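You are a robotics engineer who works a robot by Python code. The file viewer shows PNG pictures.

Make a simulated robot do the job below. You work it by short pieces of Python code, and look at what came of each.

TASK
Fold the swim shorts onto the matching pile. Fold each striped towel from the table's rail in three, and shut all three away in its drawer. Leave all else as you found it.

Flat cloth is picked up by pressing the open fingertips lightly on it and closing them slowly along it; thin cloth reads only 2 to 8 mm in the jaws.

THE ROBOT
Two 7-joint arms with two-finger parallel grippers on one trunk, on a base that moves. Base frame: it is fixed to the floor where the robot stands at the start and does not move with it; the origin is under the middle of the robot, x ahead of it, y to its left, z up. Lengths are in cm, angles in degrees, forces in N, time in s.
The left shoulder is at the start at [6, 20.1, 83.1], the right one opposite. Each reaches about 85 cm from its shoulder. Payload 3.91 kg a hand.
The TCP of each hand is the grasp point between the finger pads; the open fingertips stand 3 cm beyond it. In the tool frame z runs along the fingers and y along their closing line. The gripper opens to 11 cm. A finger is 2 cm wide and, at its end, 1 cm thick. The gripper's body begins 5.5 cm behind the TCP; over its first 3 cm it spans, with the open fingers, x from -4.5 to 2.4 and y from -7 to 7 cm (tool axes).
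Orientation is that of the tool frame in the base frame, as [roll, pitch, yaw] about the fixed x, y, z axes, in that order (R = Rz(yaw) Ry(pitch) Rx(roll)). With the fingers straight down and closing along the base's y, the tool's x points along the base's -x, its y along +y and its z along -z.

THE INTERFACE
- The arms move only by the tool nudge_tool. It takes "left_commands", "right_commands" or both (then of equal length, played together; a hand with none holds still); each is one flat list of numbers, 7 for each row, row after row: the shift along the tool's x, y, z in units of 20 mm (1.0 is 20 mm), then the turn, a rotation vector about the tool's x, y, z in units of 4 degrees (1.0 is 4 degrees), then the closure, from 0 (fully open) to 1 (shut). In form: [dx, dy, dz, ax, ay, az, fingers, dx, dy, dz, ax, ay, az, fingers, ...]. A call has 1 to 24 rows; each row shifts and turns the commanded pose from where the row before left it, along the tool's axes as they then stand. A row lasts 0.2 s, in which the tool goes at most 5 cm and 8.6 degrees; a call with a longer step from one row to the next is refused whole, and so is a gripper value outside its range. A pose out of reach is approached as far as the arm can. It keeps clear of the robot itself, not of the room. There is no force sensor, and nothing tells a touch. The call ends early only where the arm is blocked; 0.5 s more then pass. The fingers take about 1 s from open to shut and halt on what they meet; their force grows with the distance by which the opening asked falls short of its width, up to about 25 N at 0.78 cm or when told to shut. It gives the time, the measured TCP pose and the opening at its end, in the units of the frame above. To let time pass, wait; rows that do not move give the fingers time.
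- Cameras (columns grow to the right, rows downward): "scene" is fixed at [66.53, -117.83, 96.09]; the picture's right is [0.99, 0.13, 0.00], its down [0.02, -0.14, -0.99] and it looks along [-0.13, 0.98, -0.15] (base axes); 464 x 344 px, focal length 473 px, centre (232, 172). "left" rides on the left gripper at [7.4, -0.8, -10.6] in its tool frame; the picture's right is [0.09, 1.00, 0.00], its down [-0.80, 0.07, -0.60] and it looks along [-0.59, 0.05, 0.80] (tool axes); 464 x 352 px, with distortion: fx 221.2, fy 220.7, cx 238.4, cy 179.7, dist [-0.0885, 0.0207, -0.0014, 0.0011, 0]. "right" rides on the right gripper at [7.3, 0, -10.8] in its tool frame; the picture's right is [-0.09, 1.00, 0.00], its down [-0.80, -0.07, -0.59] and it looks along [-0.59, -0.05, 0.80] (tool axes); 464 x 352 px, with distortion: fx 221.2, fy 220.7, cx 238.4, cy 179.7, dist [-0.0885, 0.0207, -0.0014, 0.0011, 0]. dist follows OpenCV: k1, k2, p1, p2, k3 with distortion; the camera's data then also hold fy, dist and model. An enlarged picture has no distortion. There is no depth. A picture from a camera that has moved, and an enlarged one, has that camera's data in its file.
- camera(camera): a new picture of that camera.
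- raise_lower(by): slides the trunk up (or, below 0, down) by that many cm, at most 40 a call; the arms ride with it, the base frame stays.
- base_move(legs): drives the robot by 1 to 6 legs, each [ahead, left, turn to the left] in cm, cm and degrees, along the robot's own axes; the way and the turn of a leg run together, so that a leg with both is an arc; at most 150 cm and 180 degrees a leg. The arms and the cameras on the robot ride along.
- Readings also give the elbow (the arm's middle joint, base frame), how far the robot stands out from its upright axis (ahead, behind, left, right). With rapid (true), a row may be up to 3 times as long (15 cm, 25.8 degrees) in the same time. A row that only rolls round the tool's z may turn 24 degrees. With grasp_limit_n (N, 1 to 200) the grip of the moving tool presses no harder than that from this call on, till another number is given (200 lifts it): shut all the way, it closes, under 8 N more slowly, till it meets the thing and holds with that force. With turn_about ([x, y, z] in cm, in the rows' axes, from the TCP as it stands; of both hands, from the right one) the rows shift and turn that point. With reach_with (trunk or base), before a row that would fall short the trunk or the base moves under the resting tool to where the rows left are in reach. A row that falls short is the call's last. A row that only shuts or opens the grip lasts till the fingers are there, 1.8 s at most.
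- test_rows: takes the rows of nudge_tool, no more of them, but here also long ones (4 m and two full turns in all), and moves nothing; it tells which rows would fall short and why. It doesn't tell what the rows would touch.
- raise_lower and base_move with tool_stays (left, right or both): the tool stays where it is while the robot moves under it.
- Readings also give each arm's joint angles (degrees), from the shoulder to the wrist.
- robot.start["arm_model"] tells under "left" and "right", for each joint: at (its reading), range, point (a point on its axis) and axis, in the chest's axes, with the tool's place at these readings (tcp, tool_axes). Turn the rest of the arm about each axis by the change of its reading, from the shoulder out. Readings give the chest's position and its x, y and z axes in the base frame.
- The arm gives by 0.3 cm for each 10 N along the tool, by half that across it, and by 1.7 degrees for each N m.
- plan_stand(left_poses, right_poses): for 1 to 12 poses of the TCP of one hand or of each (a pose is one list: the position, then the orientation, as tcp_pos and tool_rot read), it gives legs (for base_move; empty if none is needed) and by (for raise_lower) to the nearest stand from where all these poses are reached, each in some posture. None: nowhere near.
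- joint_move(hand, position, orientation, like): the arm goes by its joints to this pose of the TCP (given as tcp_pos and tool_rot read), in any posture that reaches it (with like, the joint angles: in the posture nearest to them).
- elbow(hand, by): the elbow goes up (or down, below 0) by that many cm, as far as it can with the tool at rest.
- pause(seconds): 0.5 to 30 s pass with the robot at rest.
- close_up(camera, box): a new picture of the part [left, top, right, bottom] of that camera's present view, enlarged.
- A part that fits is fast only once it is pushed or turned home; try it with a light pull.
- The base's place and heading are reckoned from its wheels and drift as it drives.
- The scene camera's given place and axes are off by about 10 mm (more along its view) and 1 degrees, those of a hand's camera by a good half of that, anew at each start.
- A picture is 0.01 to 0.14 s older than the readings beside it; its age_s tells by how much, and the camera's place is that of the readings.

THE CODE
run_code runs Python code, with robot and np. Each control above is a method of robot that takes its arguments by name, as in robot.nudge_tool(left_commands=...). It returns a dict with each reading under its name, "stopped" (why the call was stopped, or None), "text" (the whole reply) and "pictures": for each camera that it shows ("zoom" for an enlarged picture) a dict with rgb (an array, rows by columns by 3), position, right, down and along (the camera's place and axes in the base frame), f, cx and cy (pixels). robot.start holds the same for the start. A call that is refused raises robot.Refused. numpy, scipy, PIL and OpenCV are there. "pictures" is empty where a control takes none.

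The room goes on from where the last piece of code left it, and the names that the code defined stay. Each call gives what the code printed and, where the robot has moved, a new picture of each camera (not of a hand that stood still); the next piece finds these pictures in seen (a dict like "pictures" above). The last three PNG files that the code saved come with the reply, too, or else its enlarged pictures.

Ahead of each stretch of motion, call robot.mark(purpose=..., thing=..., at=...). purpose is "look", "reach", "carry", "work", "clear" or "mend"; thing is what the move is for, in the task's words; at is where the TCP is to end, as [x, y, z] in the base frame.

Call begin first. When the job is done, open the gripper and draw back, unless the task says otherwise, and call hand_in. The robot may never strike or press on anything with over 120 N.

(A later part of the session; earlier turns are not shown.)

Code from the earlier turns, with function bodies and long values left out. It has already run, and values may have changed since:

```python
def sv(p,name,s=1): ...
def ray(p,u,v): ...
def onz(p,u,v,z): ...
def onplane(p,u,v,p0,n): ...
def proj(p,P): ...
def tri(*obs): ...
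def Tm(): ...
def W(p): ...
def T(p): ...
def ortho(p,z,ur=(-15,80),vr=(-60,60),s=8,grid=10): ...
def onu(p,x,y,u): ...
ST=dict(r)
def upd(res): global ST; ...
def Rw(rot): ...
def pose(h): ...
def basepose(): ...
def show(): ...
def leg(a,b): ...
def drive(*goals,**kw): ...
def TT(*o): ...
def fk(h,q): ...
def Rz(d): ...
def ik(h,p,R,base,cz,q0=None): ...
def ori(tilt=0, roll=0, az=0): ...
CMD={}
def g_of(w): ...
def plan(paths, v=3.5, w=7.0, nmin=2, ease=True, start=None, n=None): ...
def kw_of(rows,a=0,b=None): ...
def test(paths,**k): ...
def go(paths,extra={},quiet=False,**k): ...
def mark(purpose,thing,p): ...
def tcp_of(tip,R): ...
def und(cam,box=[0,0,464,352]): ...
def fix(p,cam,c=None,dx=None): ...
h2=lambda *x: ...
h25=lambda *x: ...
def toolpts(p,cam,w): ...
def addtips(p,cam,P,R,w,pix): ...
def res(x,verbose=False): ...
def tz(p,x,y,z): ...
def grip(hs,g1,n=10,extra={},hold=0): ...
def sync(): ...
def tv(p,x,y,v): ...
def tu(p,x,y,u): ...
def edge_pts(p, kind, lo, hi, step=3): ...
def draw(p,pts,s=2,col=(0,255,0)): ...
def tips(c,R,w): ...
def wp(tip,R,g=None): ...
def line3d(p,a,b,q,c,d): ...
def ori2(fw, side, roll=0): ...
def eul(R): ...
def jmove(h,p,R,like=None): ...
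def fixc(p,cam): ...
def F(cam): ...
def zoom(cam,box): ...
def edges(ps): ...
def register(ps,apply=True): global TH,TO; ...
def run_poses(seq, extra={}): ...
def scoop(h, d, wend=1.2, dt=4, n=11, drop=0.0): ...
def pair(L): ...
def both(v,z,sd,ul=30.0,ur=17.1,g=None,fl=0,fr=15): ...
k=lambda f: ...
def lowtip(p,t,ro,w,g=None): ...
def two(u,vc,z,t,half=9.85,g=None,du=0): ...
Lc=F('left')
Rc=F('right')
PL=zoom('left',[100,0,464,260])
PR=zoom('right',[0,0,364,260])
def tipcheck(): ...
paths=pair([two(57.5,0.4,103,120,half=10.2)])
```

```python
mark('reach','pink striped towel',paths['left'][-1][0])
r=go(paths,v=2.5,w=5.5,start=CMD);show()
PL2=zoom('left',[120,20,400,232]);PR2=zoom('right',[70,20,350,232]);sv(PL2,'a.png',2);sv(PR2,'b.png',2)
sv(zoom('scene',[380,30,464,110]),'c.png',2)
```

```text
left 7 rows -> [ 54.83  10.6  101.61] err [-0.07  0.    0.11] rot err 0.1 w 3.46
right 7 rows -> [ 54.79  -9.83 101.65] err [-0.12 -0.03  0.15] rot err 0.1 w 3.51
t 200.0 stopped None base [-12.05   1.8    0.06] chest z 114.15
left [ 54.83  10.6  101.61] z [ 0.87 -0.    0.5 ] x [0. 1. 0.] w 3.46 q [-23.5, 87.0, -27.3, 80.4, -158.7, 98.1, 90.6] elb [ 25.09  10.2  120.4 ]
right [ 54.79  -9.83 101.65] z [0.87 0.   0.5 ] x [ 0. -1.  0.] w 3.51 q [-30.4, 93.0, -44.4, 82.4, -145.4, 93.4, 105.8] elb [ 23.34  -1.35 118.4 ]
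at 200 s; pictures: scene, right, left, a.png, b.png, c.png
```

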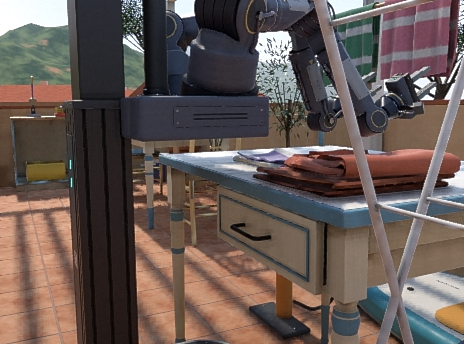

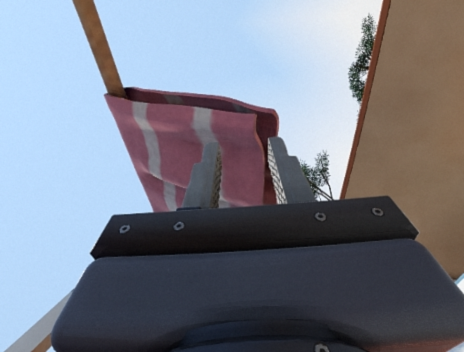

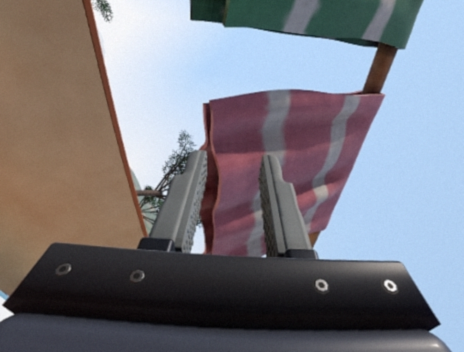

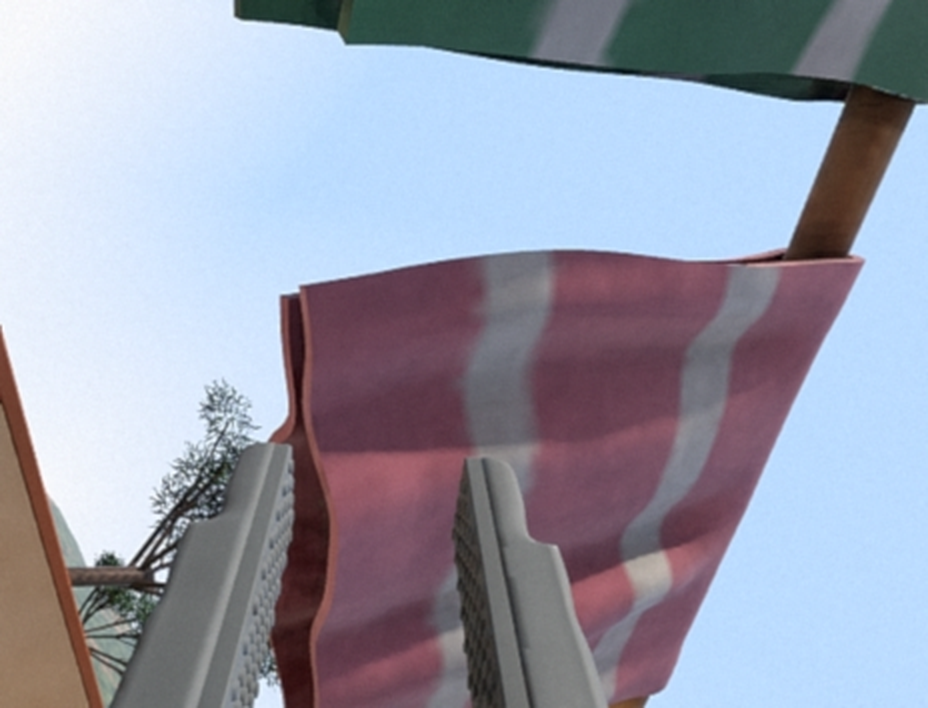

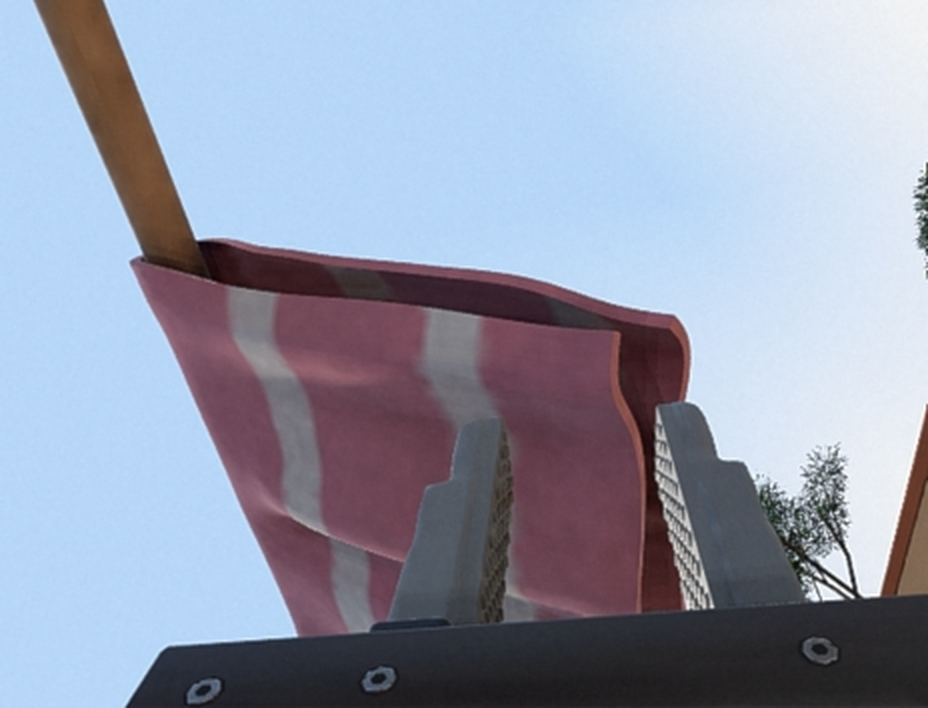

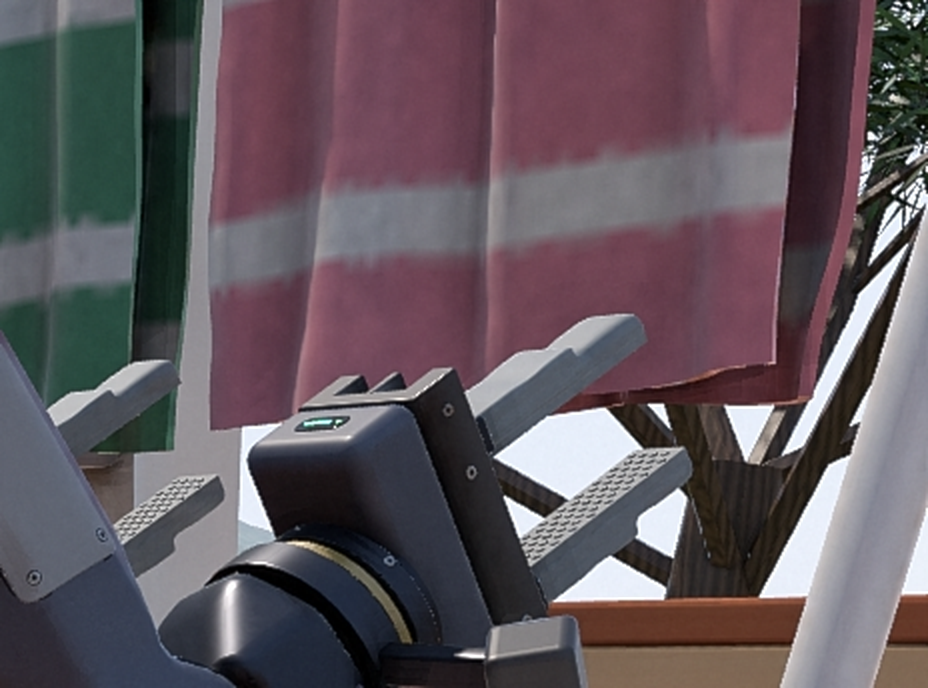

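```python
print('FL',TT((PL,297/2,231/2),(PL2,302/2,286/2)))
print('FR',TT((PL,304/2,609/2),(PR,656/2,258/2),(PR2,616/2,332/2)),'BR',TT((PR,669/2,250/2),(PR2,673/2,315/2)))
print('green FR',TT((PL,324/2,103/2),(PL2,345/2,44/2)),'green BR',TT((PL,295/2,92/2),(PL2,235/2,18/2)))
za=zoom('left',[175,85,255,260]);sv(za,'a.png',2)
for z in(103.2,103.8):
  print(z,'front L',[tz(PL2,x/2,y/2,z).round(1)[:2] for x,y in((303,286),(306,330),(304,400),(314,450),(328,490),(333,540),(326,600))])
  print(z,'back L',[tz(PL2,x/2,y/2,z).round(1)[:2] for x,y in((283,296),(286,350),(293,410),(273,440))])
print('front R',[tz(PR2,x/2,y/2,104.0).round(1)[:2] for x,y in((616,332),(616,385),(630,420),(639,470))])
print('back R',[tz(PR2,x/2,y/2,103.2).round(1)[:2] for x,y in((675,316),(687,350),(685,400))])
sv(zoom('left',[190,60,250,200]),'b.png',2)
```

```text
FL (array([ 61.84,  13.43, 103.35]), [0.02, 0.02])
FR (array([ 61.4 , -11.23, 104.11]), [0.03, 0.04, 0.02]) BR (array([ 63.28, -11.13, 103.21]), [0.01, 0.01])
green FR (array([ 61.88,  18.01, 104.33]), [0.04, 0.04]) green BR (array([ 64.23,  18.25, 102.92]), [0.04, 0.04])
103.2 front L [array([61.4, 13.6]), array([61.3, 12.6]), array([61.4, 10.8]), array([60.8,  9.7]), array([59.9,  9. ]), array([59.6,  7.7]), array([59.9,  5.3])]
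103.2 back L [array([62.6, 13. ]), array([62.5, 11.7]), array([62.1, 10.2]), array([63.6,  8.5])]
103.8 front L [array([62.8, 13.1]), array([62.6, 12.1]), array([62.8, 10.1]), array([62.1,  8.9]), array([61.2,  8.1]), array([60.8,  6.6]), array([61.2,  4. ])]
103.8 back L [array([64.1, 12.5]), array([64., 11.]), array([63.5,  9.4]), array([65.2,  7.6])]
front R [array([ 61.1, -11.3]), array([61. , -9.8]), array([61.9, -8.3]), array([62.5, -6.2])]
back R [array([ 63.4, -11.1]), array([64.5, -9.6]), array([64.4, -8. ])]
at 200 s; pictures: a.png, b.png
```

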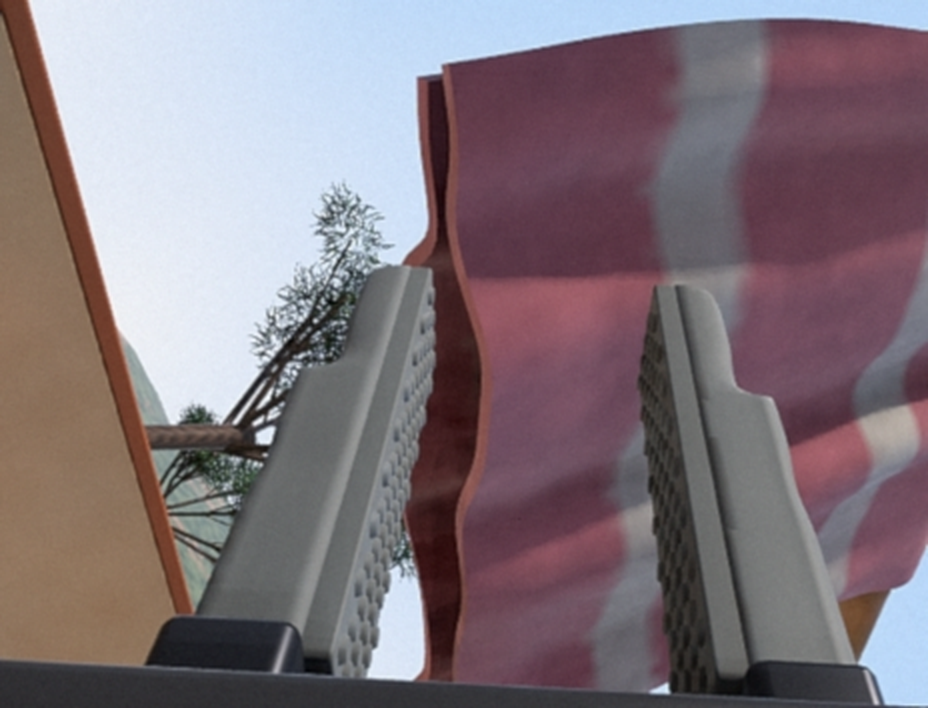

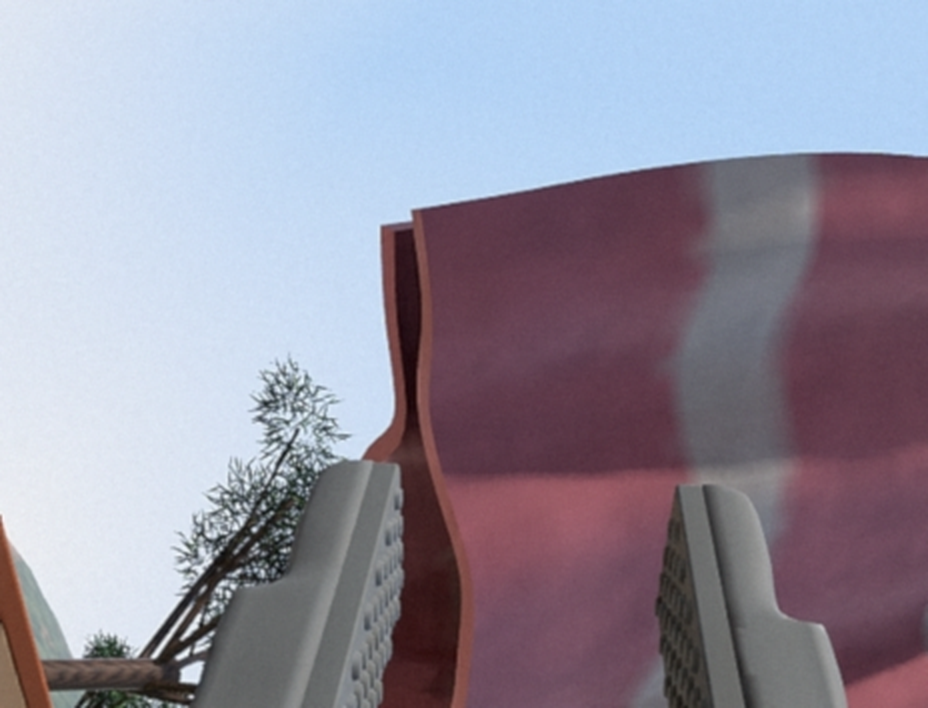

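```python
vl,vr=11.5,-9.2;w=2.8
paths={'left':[lowtip([60.1,vl,101.3],129,-90,w,g_of(w)),lowtip([62.1,vl,102.95],130,-90,w),lowtip([64.2,vl,104.75],130,-90,w)],
       'right':[lowtip([59.8,vr,101.95],129,90,w,g_of(w)),lowtip([61.8,vr,103.6],130,90,w),lowtip([63.8,vr,105.3],130,90,w)]}
test(paths,v=1.2,start=CMD)
mark('reach','pink striped towel',paths['left'][-1][0])
r=go(paths,v=[1.0,1.0,1.0],w=4,start=CMD);show()
sv(zoom('left',[130,40,350,210]),'a.png',2);sv(zoom('right',[130,30,350,200]),'b.png',2)
```

```text
every row is in reach
left 9 rows -> [ 60.98  11.49 104.  ] err [-0.02 -0.01  0.11] rot err 0.3 w 2.78
right 9 rows -> [ 60.57  -9.17 104.6 ] err [-0.03  0.03  0.16] rot err 0.3 w 2.81
t 202.3 stopped None base [-12.05   1.8    0.06] chest z 114.15
left [ 60.98  11.49 104.  ] z [ 0.77 -0.    0.64] x [0. 1. 0.] w 2.78 q [-21.6, 95.5, -38.9, 58.2, -151.2, 91.2, 93.6] elb [ 25.45   9.48 115.4 ]
right [ 60.57  -9.17 104.6 ] z [0.77 0.   0.64] x [ 0. -1.  0.] w 2.81 q [-24.7, 97.2, -48.4, 61.7, -143.1, 89.5, 100.7] elb [ 24.62  -3.4  115.  ]
at 203 s; pictures: scene, right, left, a.png, b.png
```

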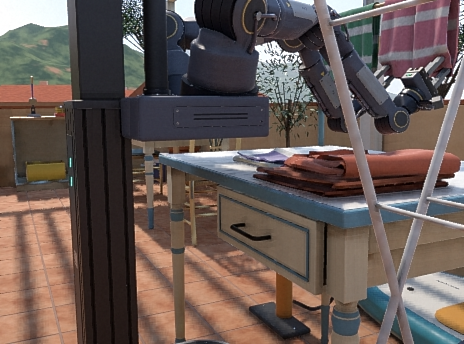

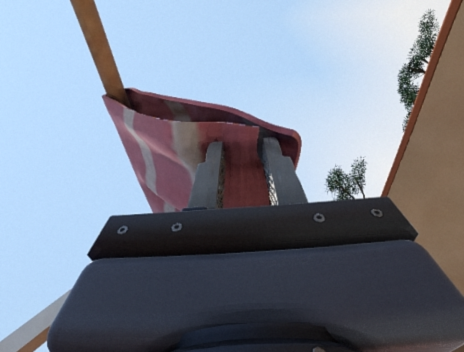

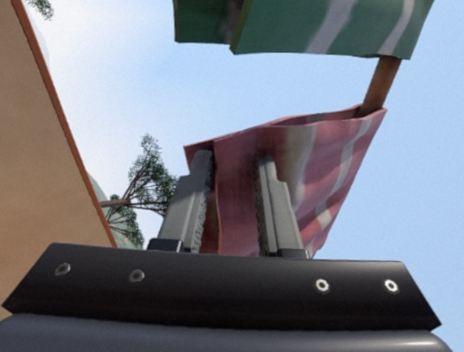

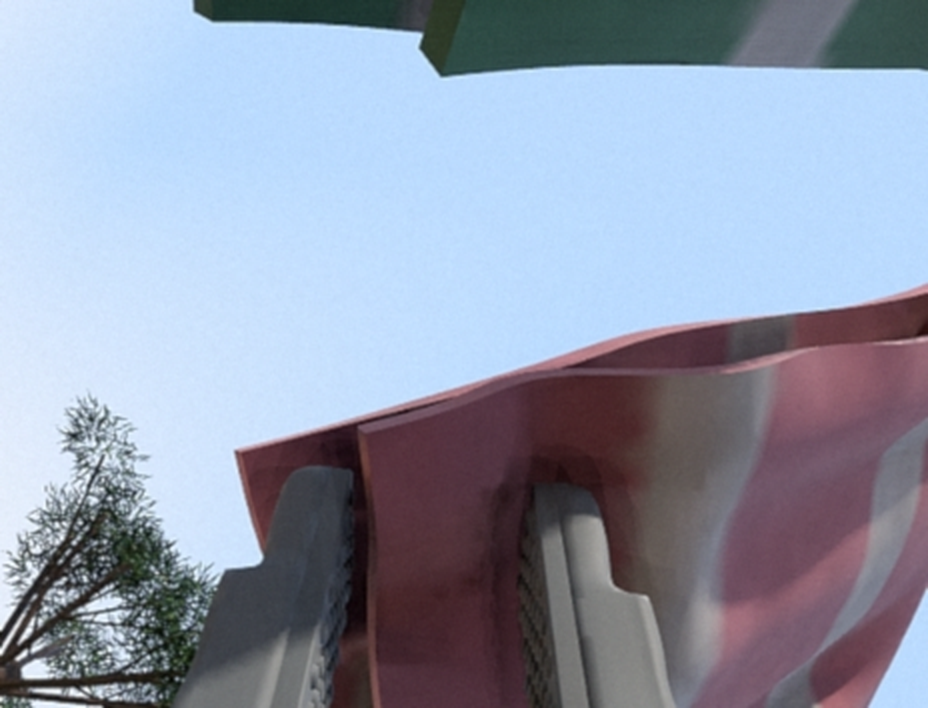

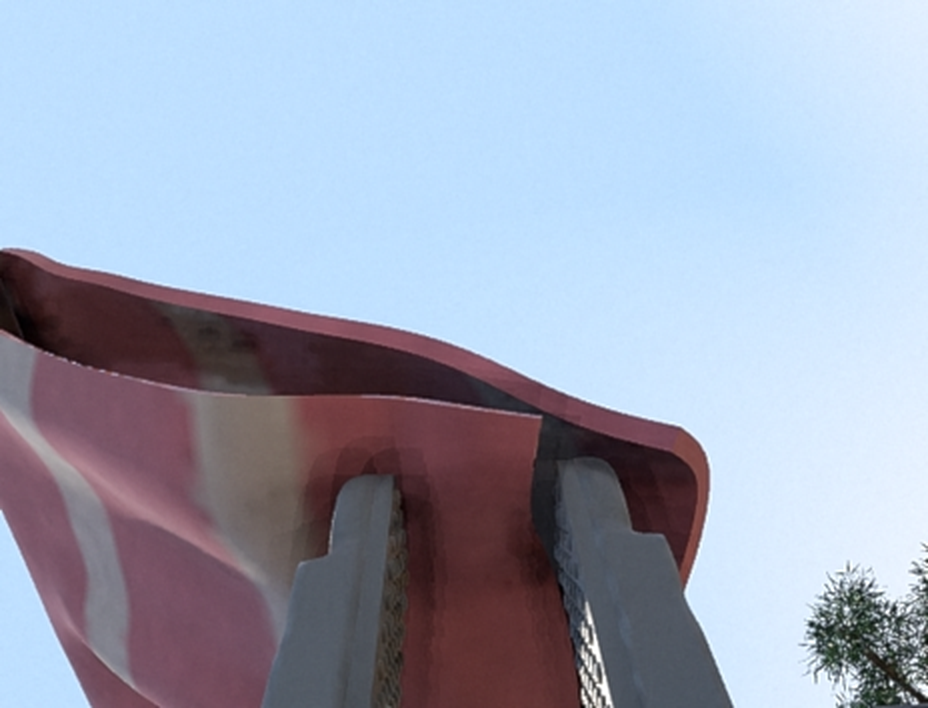

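```python
mark('work','pink striped towel',CMD['left'][0])
r=grip(['left','right'],1.0,n=6,hold=2)
sv(zoom('left',[130,40,350,210]),'a.png',2);sv(zoom('right',[130,30,350,200]),'b.png',2)
```

```text
left [ 60.95  11.43 104.05] w 0.3 t 206.6 None
right [ 60.51  -9.2  104.55] w 1.08 t 206.6 None
at 207 s; pictures: scene, right, left, a.png, b.png
```

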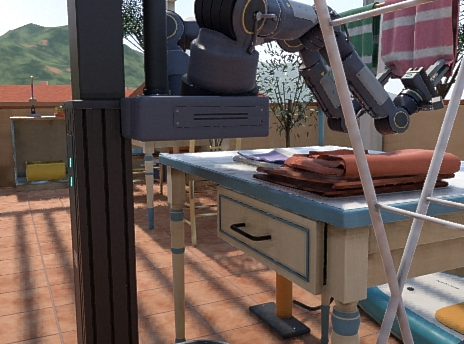

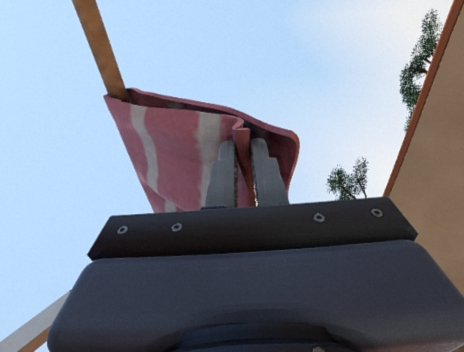

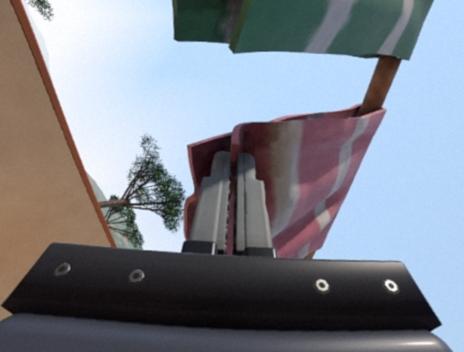

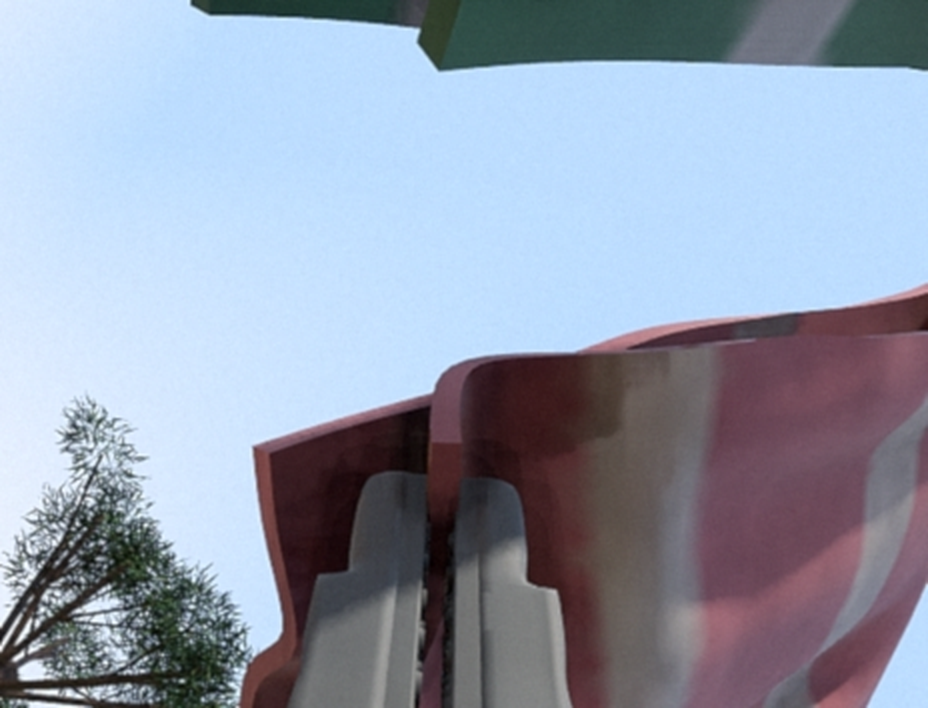

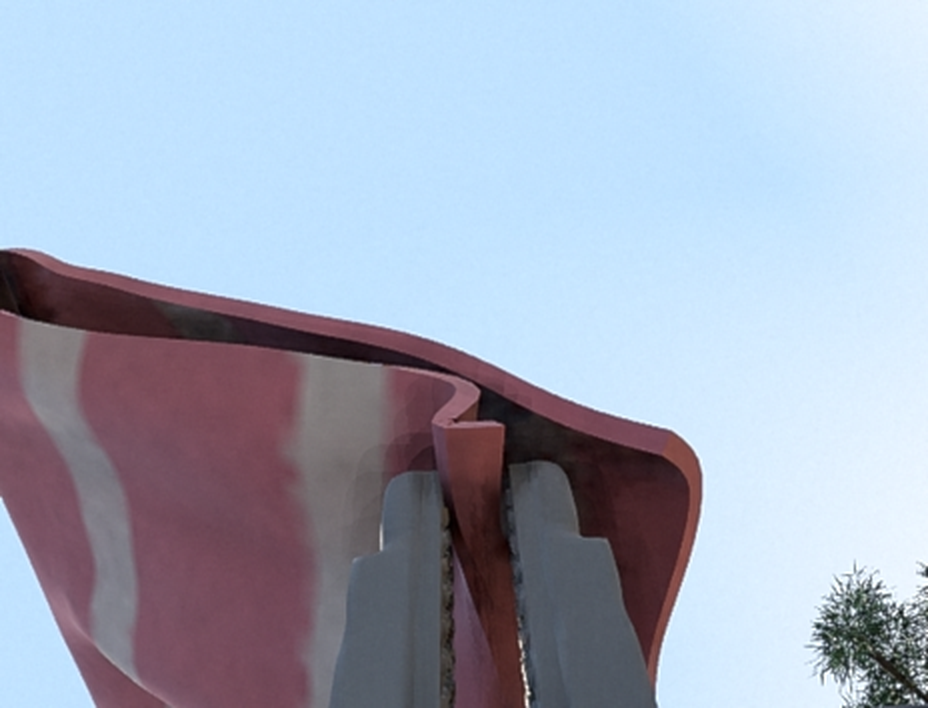

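```python
paths=pair([two(57,1.1,107.5,124,half=10.5),two(50,1,114,112,half=10.7),two(42,0.5,127,88,half=10.8),two(35,0,143,60,half=10.8)])
rows,_=plan(paths,v=3,start=CMD);print(len(rows['left']))
test(paths,v=3,start=CMD)
mark('carry','pink striped towel',paths['left'][-1][0])
r=go(paths,v=3,start=CMD);show()
sv(zoom('left',[170,30,310,240]),'a.png',2);sv(zoom('right',[170,30,310,240]),'b.png',2)
```

```text
19
every row is in reach
left 19 rows -> [ 32.2   10.76 144.67] err [-0.2  -0.04  0.17] rot err 0.3 w 0.27
right 19 rows -> [ 32.22 -10.82 144.65] err [-0.19 -0.02  0.15] rot err 0.1 w 1.08
t 211.2 stopped None base [-12.05   1.8    0.06] chest z 113.98
left [ 32.2   10.76 144.67] z [ 0.87 -0.   -0.5 ] x [0. 1. 0.] w 0.27 q [-73.6, 1.5, -23.4, 87.2, -57.5, 65.7, -38.9] elb [ -5.63  33.   146.  ]
right [ 32.22 -10.82 144.65] z [ 0.87 -0.   -0.5 ] x [-0. -1.  0.] w 1.08 q [-113.0, 42.8, -121.3, 89.6, -153.8, -49.9, 80.1] elb [-14.83  -6.7  144.5 ]
at 212 s; pictures: scene, right, left, a.png, b.png
```

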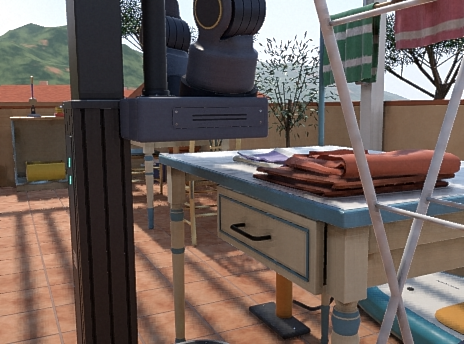

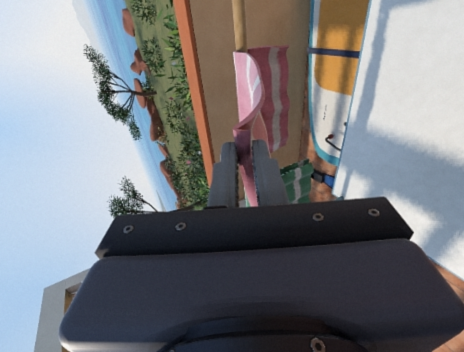

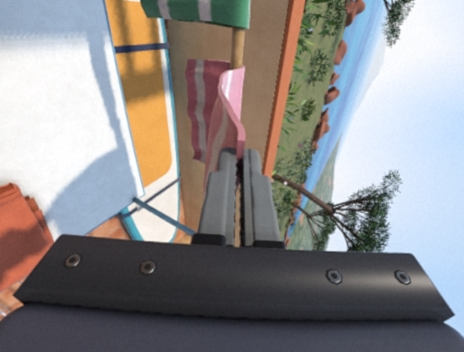

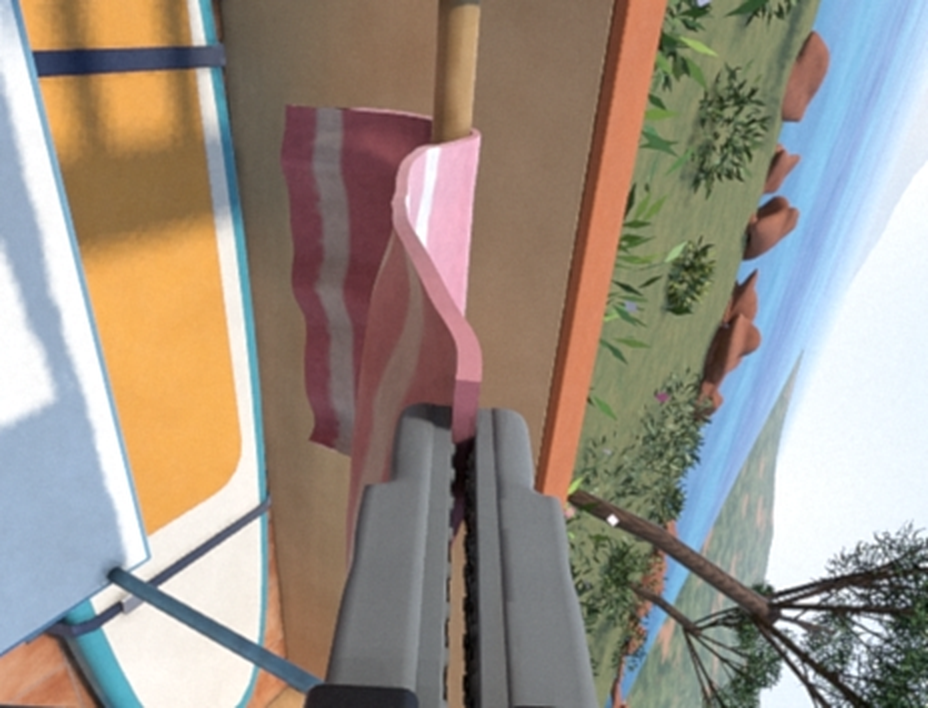

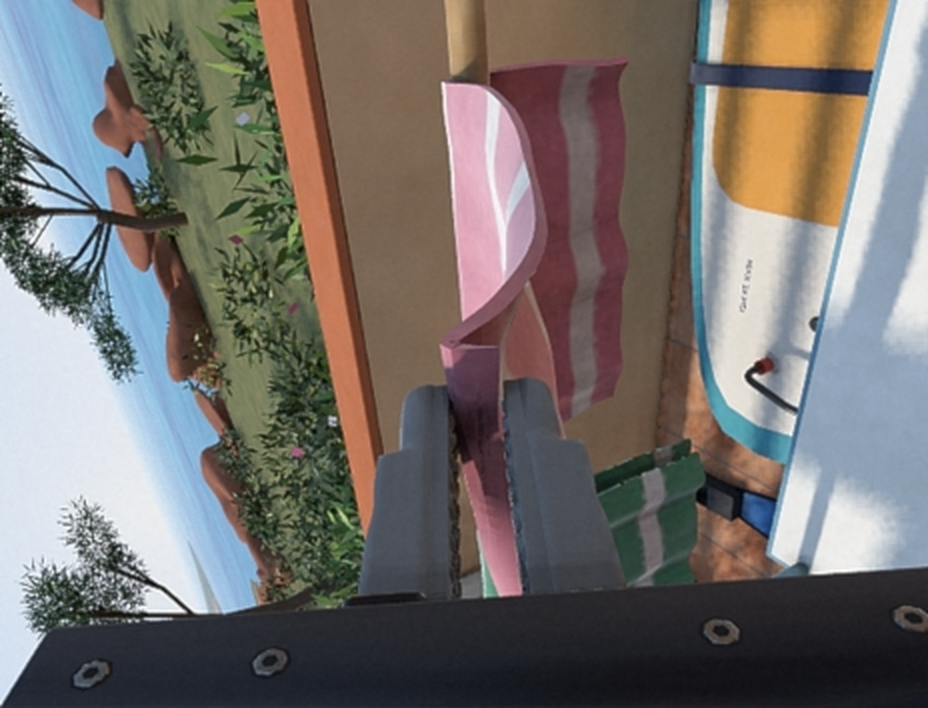

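```python
mark('carry','pink striped towel',[14,42,144.7])
r=drive([-30,1.8,0],[-30,32,0]);sync();show()
register([F('left'),F('right')],apply=False)
```

```text
legs [[-17.95, 0.01, -0.06], [0.0, 30.2, 0.0]]
t 216.2 stopped None base [-29.82  33.51   0.26] chest z 114.07
left [ 14.35  42.5  144.64] z [ 0.87  0.   -0.5 ] x [0. 1. 0.] w 0.3 q [-73.6, 1.4, -23.4, 87.5, -57.7, 65.4, -38.6] elb [-23.58  64.62 146.1 ]
right [ 14.4   20.93 144.62] z [ 0.87  0.   -0.5 ] x [ 0. -1.  0.] w 1.08 q [-114.1, 41.8, -120.5, 89.8, -156.2, -49.1, 81.7] elb [-32.83  24.11 144.8 ]
left 15 range 28.0 60.0 slope -0.48 mean 47.03 rms 0.04
shift [ 0.    0.53 -0.47]
at 218 s; pictures: scene, right, left
```

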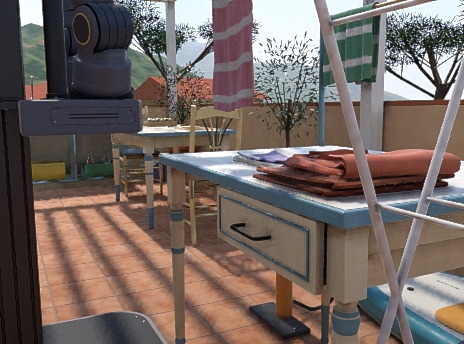

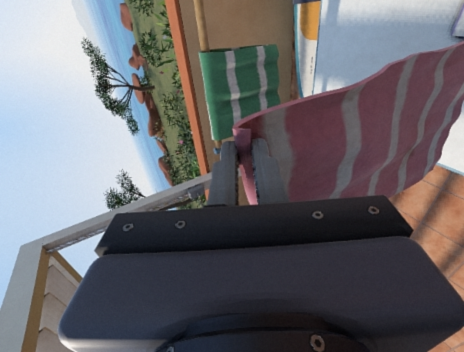

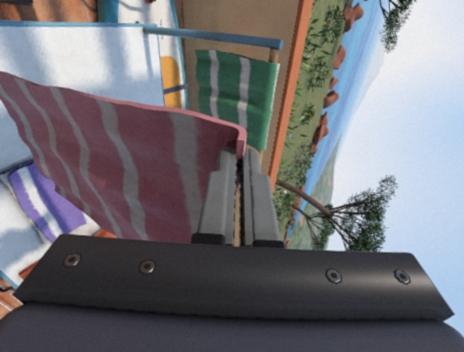

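```python
S=F('scene');print(tv(S,214,111,44.7),tv(S,253,107,18.7))
VC=32.3
paths=pair([two(40,VC,134,55,half=10.8),two(43,VC,129.5,52,half=10.8),two(37,VC,125.5,46,half=10.8),two(23,VC,120.5,35,half=10.8),two(13,VC,113.5,22,half=10.8)])
rows,_=plan(paths,v=3.2,start=CMD);print(len(rows['left']))
test(paths,v=3.2,start=CMD)
```

```text
[18.1 44.7 92.4] [19.2  18.7  94.06]
21
every row is in reach
at 221 s; pictures: scene
```

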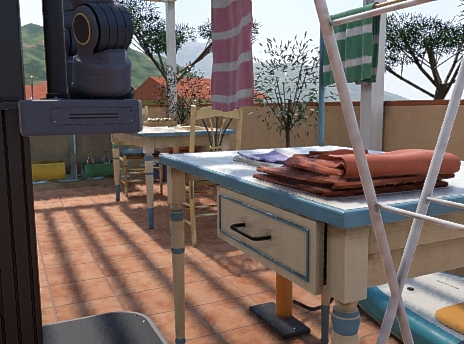

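```python
def two2(u,z,t,dl=(0,0),half=10.8,g=None):
    return wp([u+dl[0]/2,VC+half,z+dl[1]/2],ori(t,-90),g),wp([u-dl[0]/2,VC-half,z-dl[1]/2],ori(t,90),g)
paths=pair([two2(39,136,55,(0,1)),two2(42,132,52,(0,1.2)),two2(36.5,127.6,46,(0,1.2)),two2(23.5,122.3,35,(-0.5,1.2)),two2(13.5,115,22,(-0.6,1.2))])
mark('work','pink striped towel',paths['left'][-1][0])
r=go(paths,v=[3.2,2.2,2.5,3,3],start=CMD);show()
Lc=F('left');Rc=F('right')
sv(np.concatenate([ortho(Lc,80.2,ur=(0,55),vr=(10,52),s=11,grid=5),ortho(Rc,80.2,ur=(0,55),vr=(10,52),s=11,grid=5)],1),'a.png')
sv(zoom('scene',[170,60,350,190]),'b.png',2)
```

```text
left 22 rows -> [ 12.11  43.02 118.34] err [ 0.03 -0.08 -0.04] rot err 0.4 w 0.27
right 22 rows -> [ 12.68  21.37 117.14] err [ 0.01 -0.13 -0.04] rot err 0.4 w 0.54
t 226.0 stopped None base [-29.83  33.5    0.26] chest z 114.01
left [ 12.11  43.02 118.34] z [ 0.38  0.   -0.93] x [0. 1. 0.] w 0.27 q [-54.5, 11.2, -24.2, 108.5, -29.0, 54.7, -47.7] elb [-19.98  60.09 147.  ]
right [ 12.68  21.37 117.14] z [ 0.38  0.   -0.93] x [ 0. -1. -0.] w 0.54 q [-91.4, 49.3, -99.0, 111.2, -142.5, -55.1, 70.0] elb [-24.29  29.98 143.5 ]
at 228 s; pictures: scene, right, left, a.png, b.png
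```

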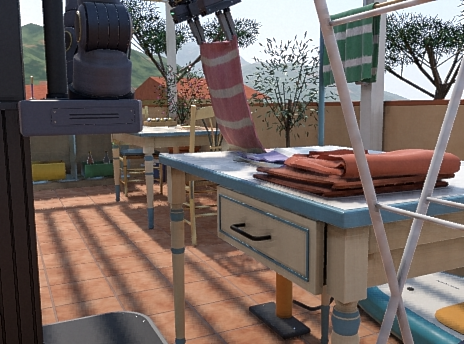

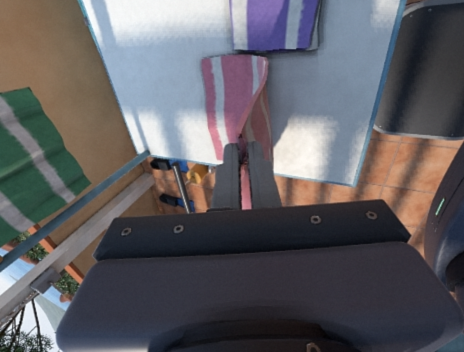

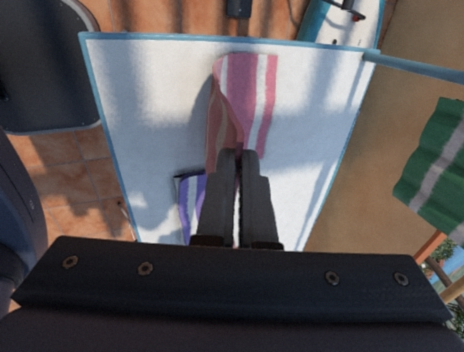

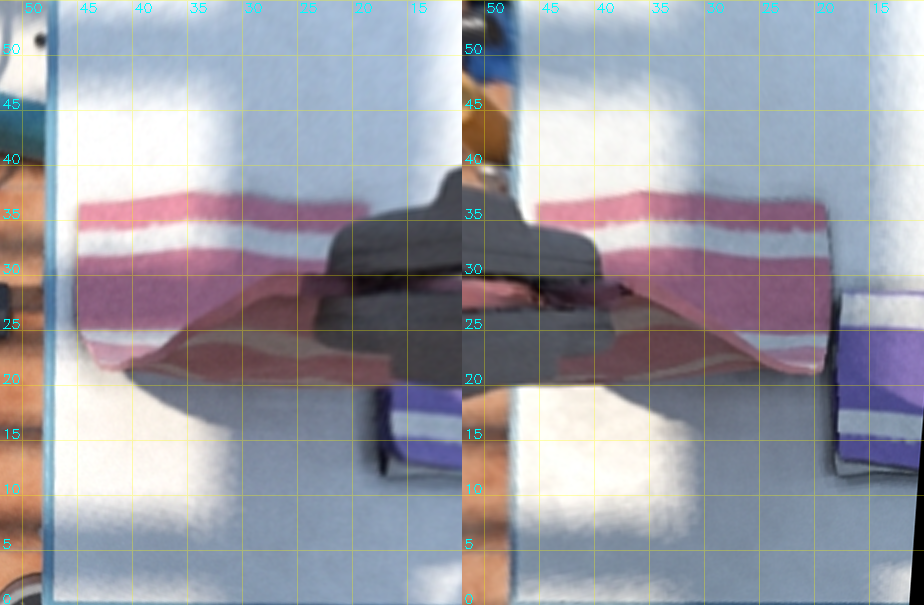

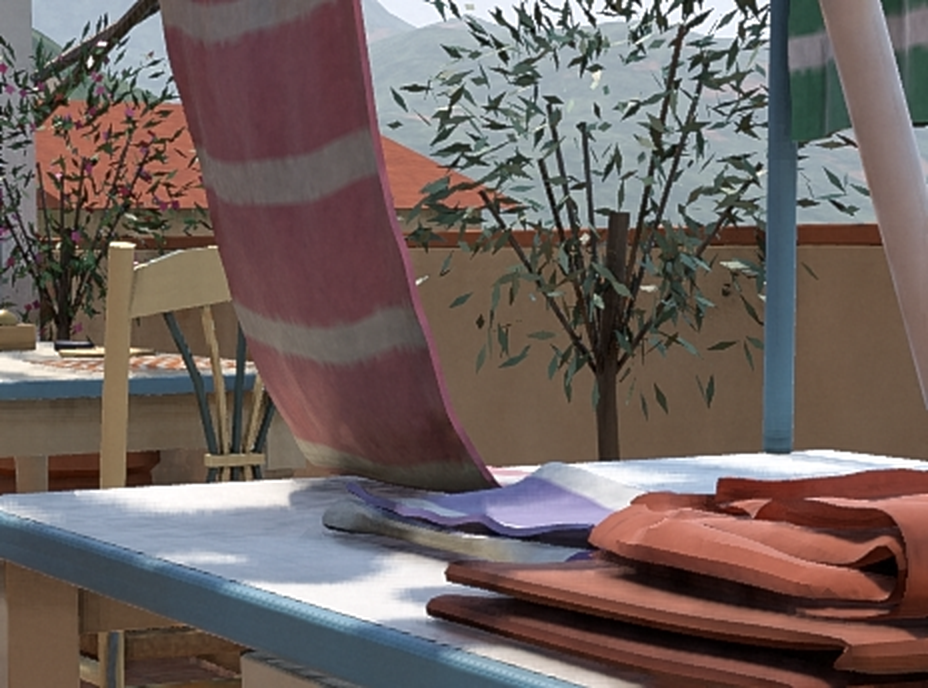

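```python
VC=32.2
paths=pair([two2(4.3,99,8,(0,0.8)),two2(5,94.5,-8,(0,0.8)),two2(10.3,88.8,-25,(0.6,0.4),half=10.9),two2(15.7,81.9,-35,(0.8,0),half=11.0)])
test(paths,v=2.6,start=CMD)
mark('work','pink striped towel',paths['left'][-1][0])
r=go(paths,v=[3,2.2,2.2,2.0],start=CMD);show()
Lc=F('left');Rc=F('right')
sv(np.concatenate([ortho(Lc,80.6,ur=(-5,42),vr=(10,52),s=11,grid=5),ortho(Rc,80.6,ur=(-5,42),vr=(10,52),s=11,grid=5)],1),'a.png')
sv(zoom('left',[60,30,330,230]),'b.png',2);sv(zoom('right',[140,20,410,220]),'c.png',2)
```

```text
every row is in reach
left 19 rows -> [17.81 43.2  84.32] err [-0.01  0.   -0.04] rot err 0.4 w 0.27
right 19 rows -> [17.02 21.14 84.35] err [ 0.   -0.06 -0.01] rot err 0.1 w 0.54
t 233.8 stopped None base [-29.83  33.5    0.26] chest z 114.08
left [17.81 43.2  84.32] z [-0.57 -0.   -0.82] x [ 0.  1. -0.] w 0.27 q [-11.1, 76.7, -9.4, 62.9, -3.9, 77.8, -76.1] elb [  8.52  50.62 123.6 ]
right [17.02 21.14 84.35] z [-0.57 -0.   -0.82] x [ 0. -1.  0.] w 0.54 q [-33.5, 94.6, -67.8, 67.2, -127.8, -90.2, 69.5] elb [  4.38  32.02 117.9 ]
at 234 s; pictures: scene, right, left, a.png, b.png, c.png
```

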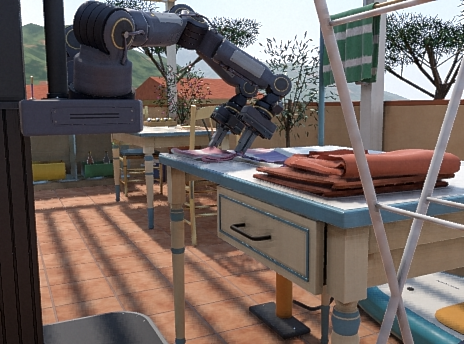

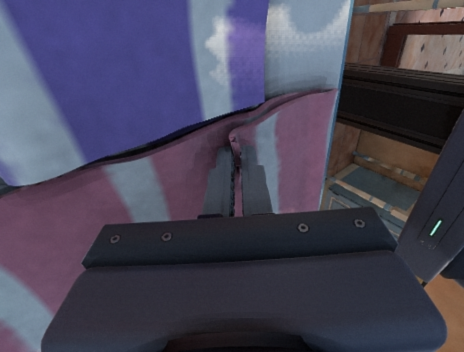

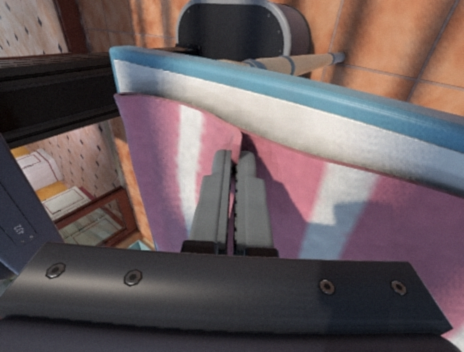

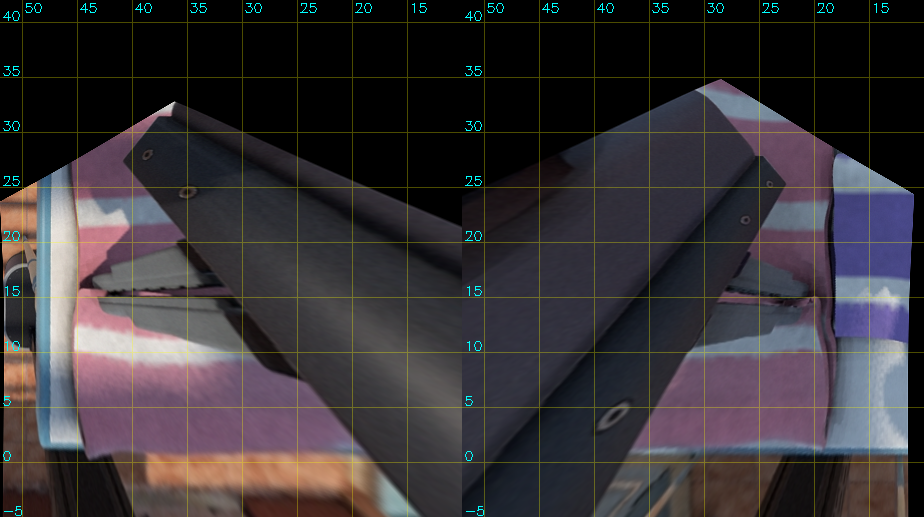

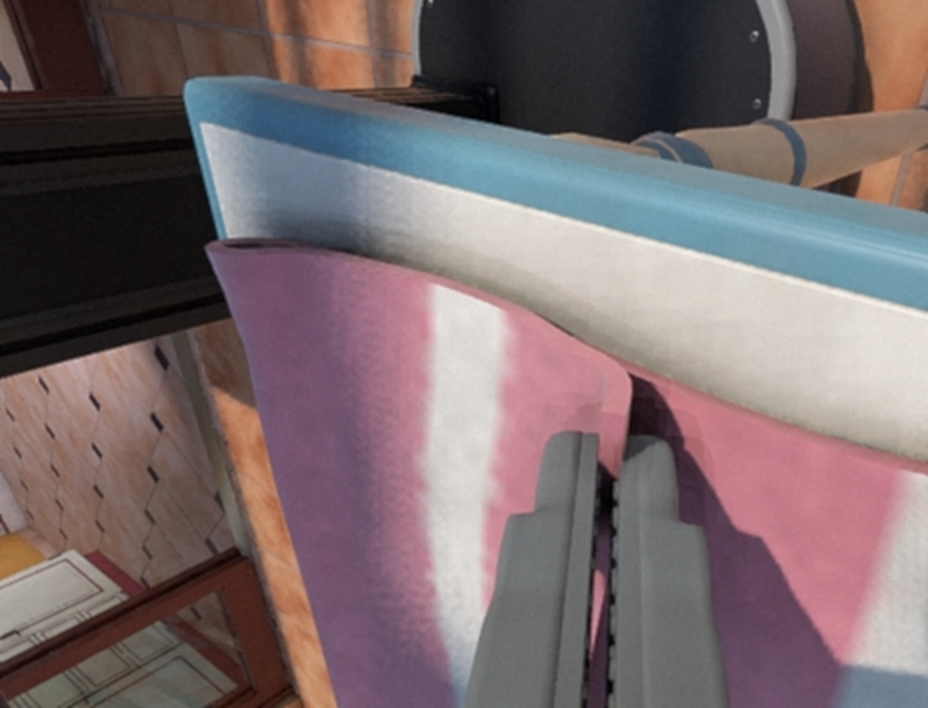

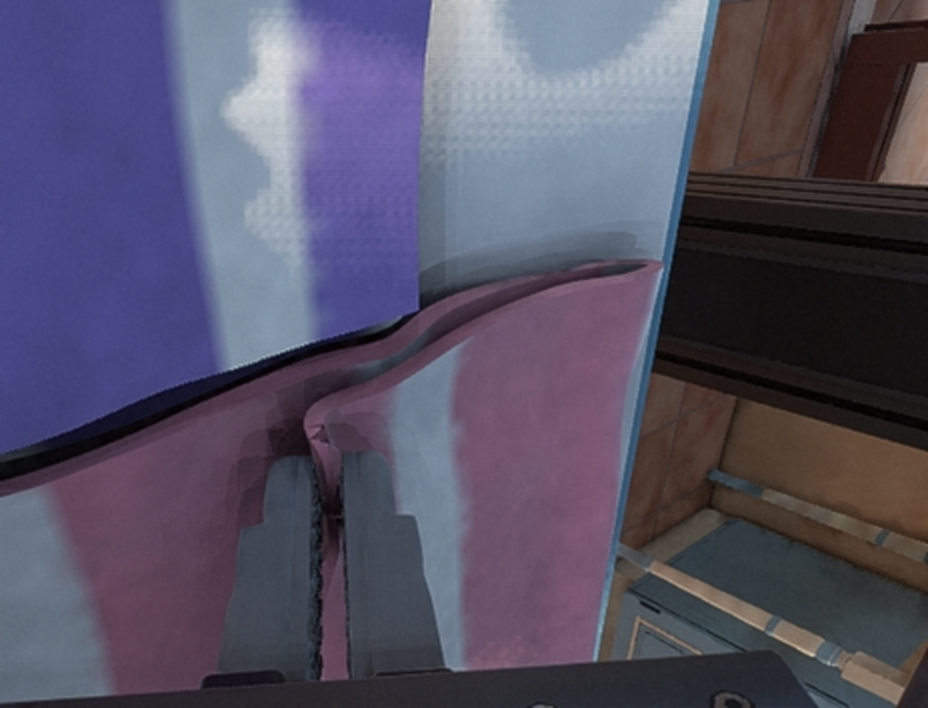

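```python
mark('clear','pink striped towel',[22,43,90])
r=grip(['left','right'],g_of(2.2),n=3)
VC=31.9
paths=pair([two2(19,83.8,-30,(0.8,0),half=11),two2(26,88,-16,half=10.8,g=g_of(3.8)),two2(34.8,86.5,-4,half=10.5,g=g_of(5))])
test(paths,v=[1.5,3,3],start=CMD)
mark('reach','pink striped towel',paths['left'][-1][0])
r=go(paths,v=[1.5,3,3],start=CMD);show()
Lc=F('left');Rc=F('right')
sv(np.concatenate([ortho(Lc,80.3,ur=(5,45),vr=(10,52),s=11,grid=5),ortho(Rc,80.3,ur=(5,45),vr=(10,52),s=11,grid=5)],1),'a.png')
```

```text
left [17.89 43.17 84.28] w 2.24 t 240.3 None
right [17.08 21.13 84.3 ] w 2.19 t 240.3 None
every row is in reach
left 9 rows -> [35.1  42.38 89.46] err [ 0.09 -0.02 -0.03] rot err 0.3 w 5.0
right 9 rows -> [35.1  21.28 89.47] err [ 0.09 -0.12 -0.02] rot err 0.2 w 5.02
t 243.3 stopped None base [-29.83  33.5    0.26] chest z 114.09
left [35.1  42.38 89.46] z [-0.07  0.01 -1.  ] x [0.   1.   0.01] w 5.0 q [-13.2, 78.8, -12.5, 39.4, -7.5, 69.8, -76.5] elb [  8.55  49.04 122.9 ]
right [35.1  21.28 89.47] z [-0.07  0.   -1.  ] x [ 0. -1. -0.] w 5.02 q [-25.5, 90.4, -74.0, 43.4, -122.3, -77.5, 78.2] elb [  6.85  27.4  118.9 ]
at 243 s; pictures: scene, right, left, a.png
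```

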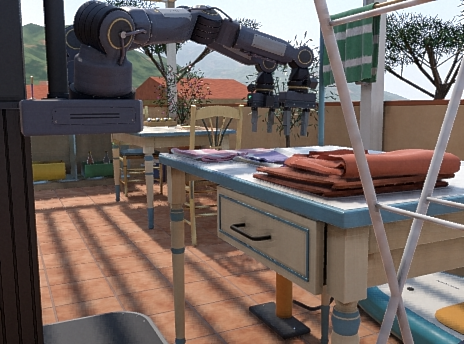

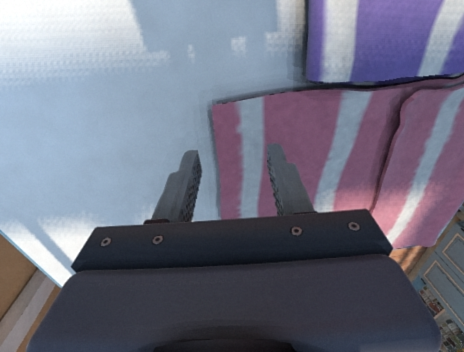

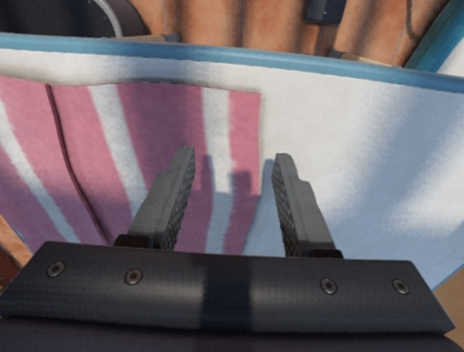

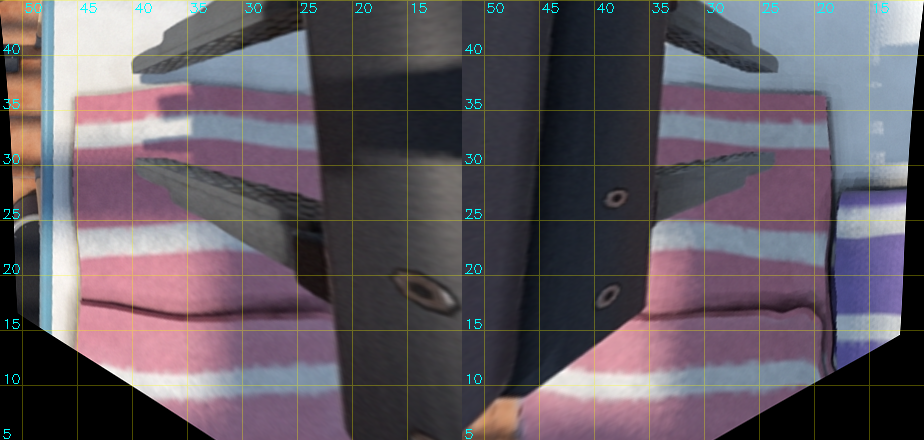

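```python
paths=pair([two2(34.75,81.6,-4,half=10.6),two2(34.75,80.1,-4,half=10.6)])
mark('reach','pink striped towel',paths['left'][-1][0])
r=go(paths,v=[2.2,0.6],start=CMD)
errs=[pose(h)[0][2]-CMD[h][0][2] for h in('left','right')]
sv(zoom('right',[140,60,340,212]),'c.png',2)
if min(errs)>0.08 and max(errs)<0.5:
    sq={h:scoop(h,[-1,0,0],wend=0.8,dt=2,n=9,drop=-0.08) for h in('left','right')}
    mark('work','pink striped towel',sq['left'][-1][0])
    r=run_poses(sq)
sv(zoom('left',[130,60,330,212]),'a.png',2);sv(zoom('right',[140,60,340,212]),'b.png',2)
```

```text
left 6 rows -> [35.07 42.49 83.23] err [ 0.11 -0.01  0.14] rot err 0.3 w 4.97
right 6 rows -> [35.11 21.16 83.24] err [ 0.15 -0.14  0.15] rot err 0.2 w 5.0
left [33.25 42.45 83.25] err [ 0.29 -0.05  0.22] w 0.81 None
right [33.18 21.21 83.27] err [ 0.23 -0.09  0.24] w 0.51 None
at 248 s; pictures: scene, right, left, c.png, a.png, b.png
```

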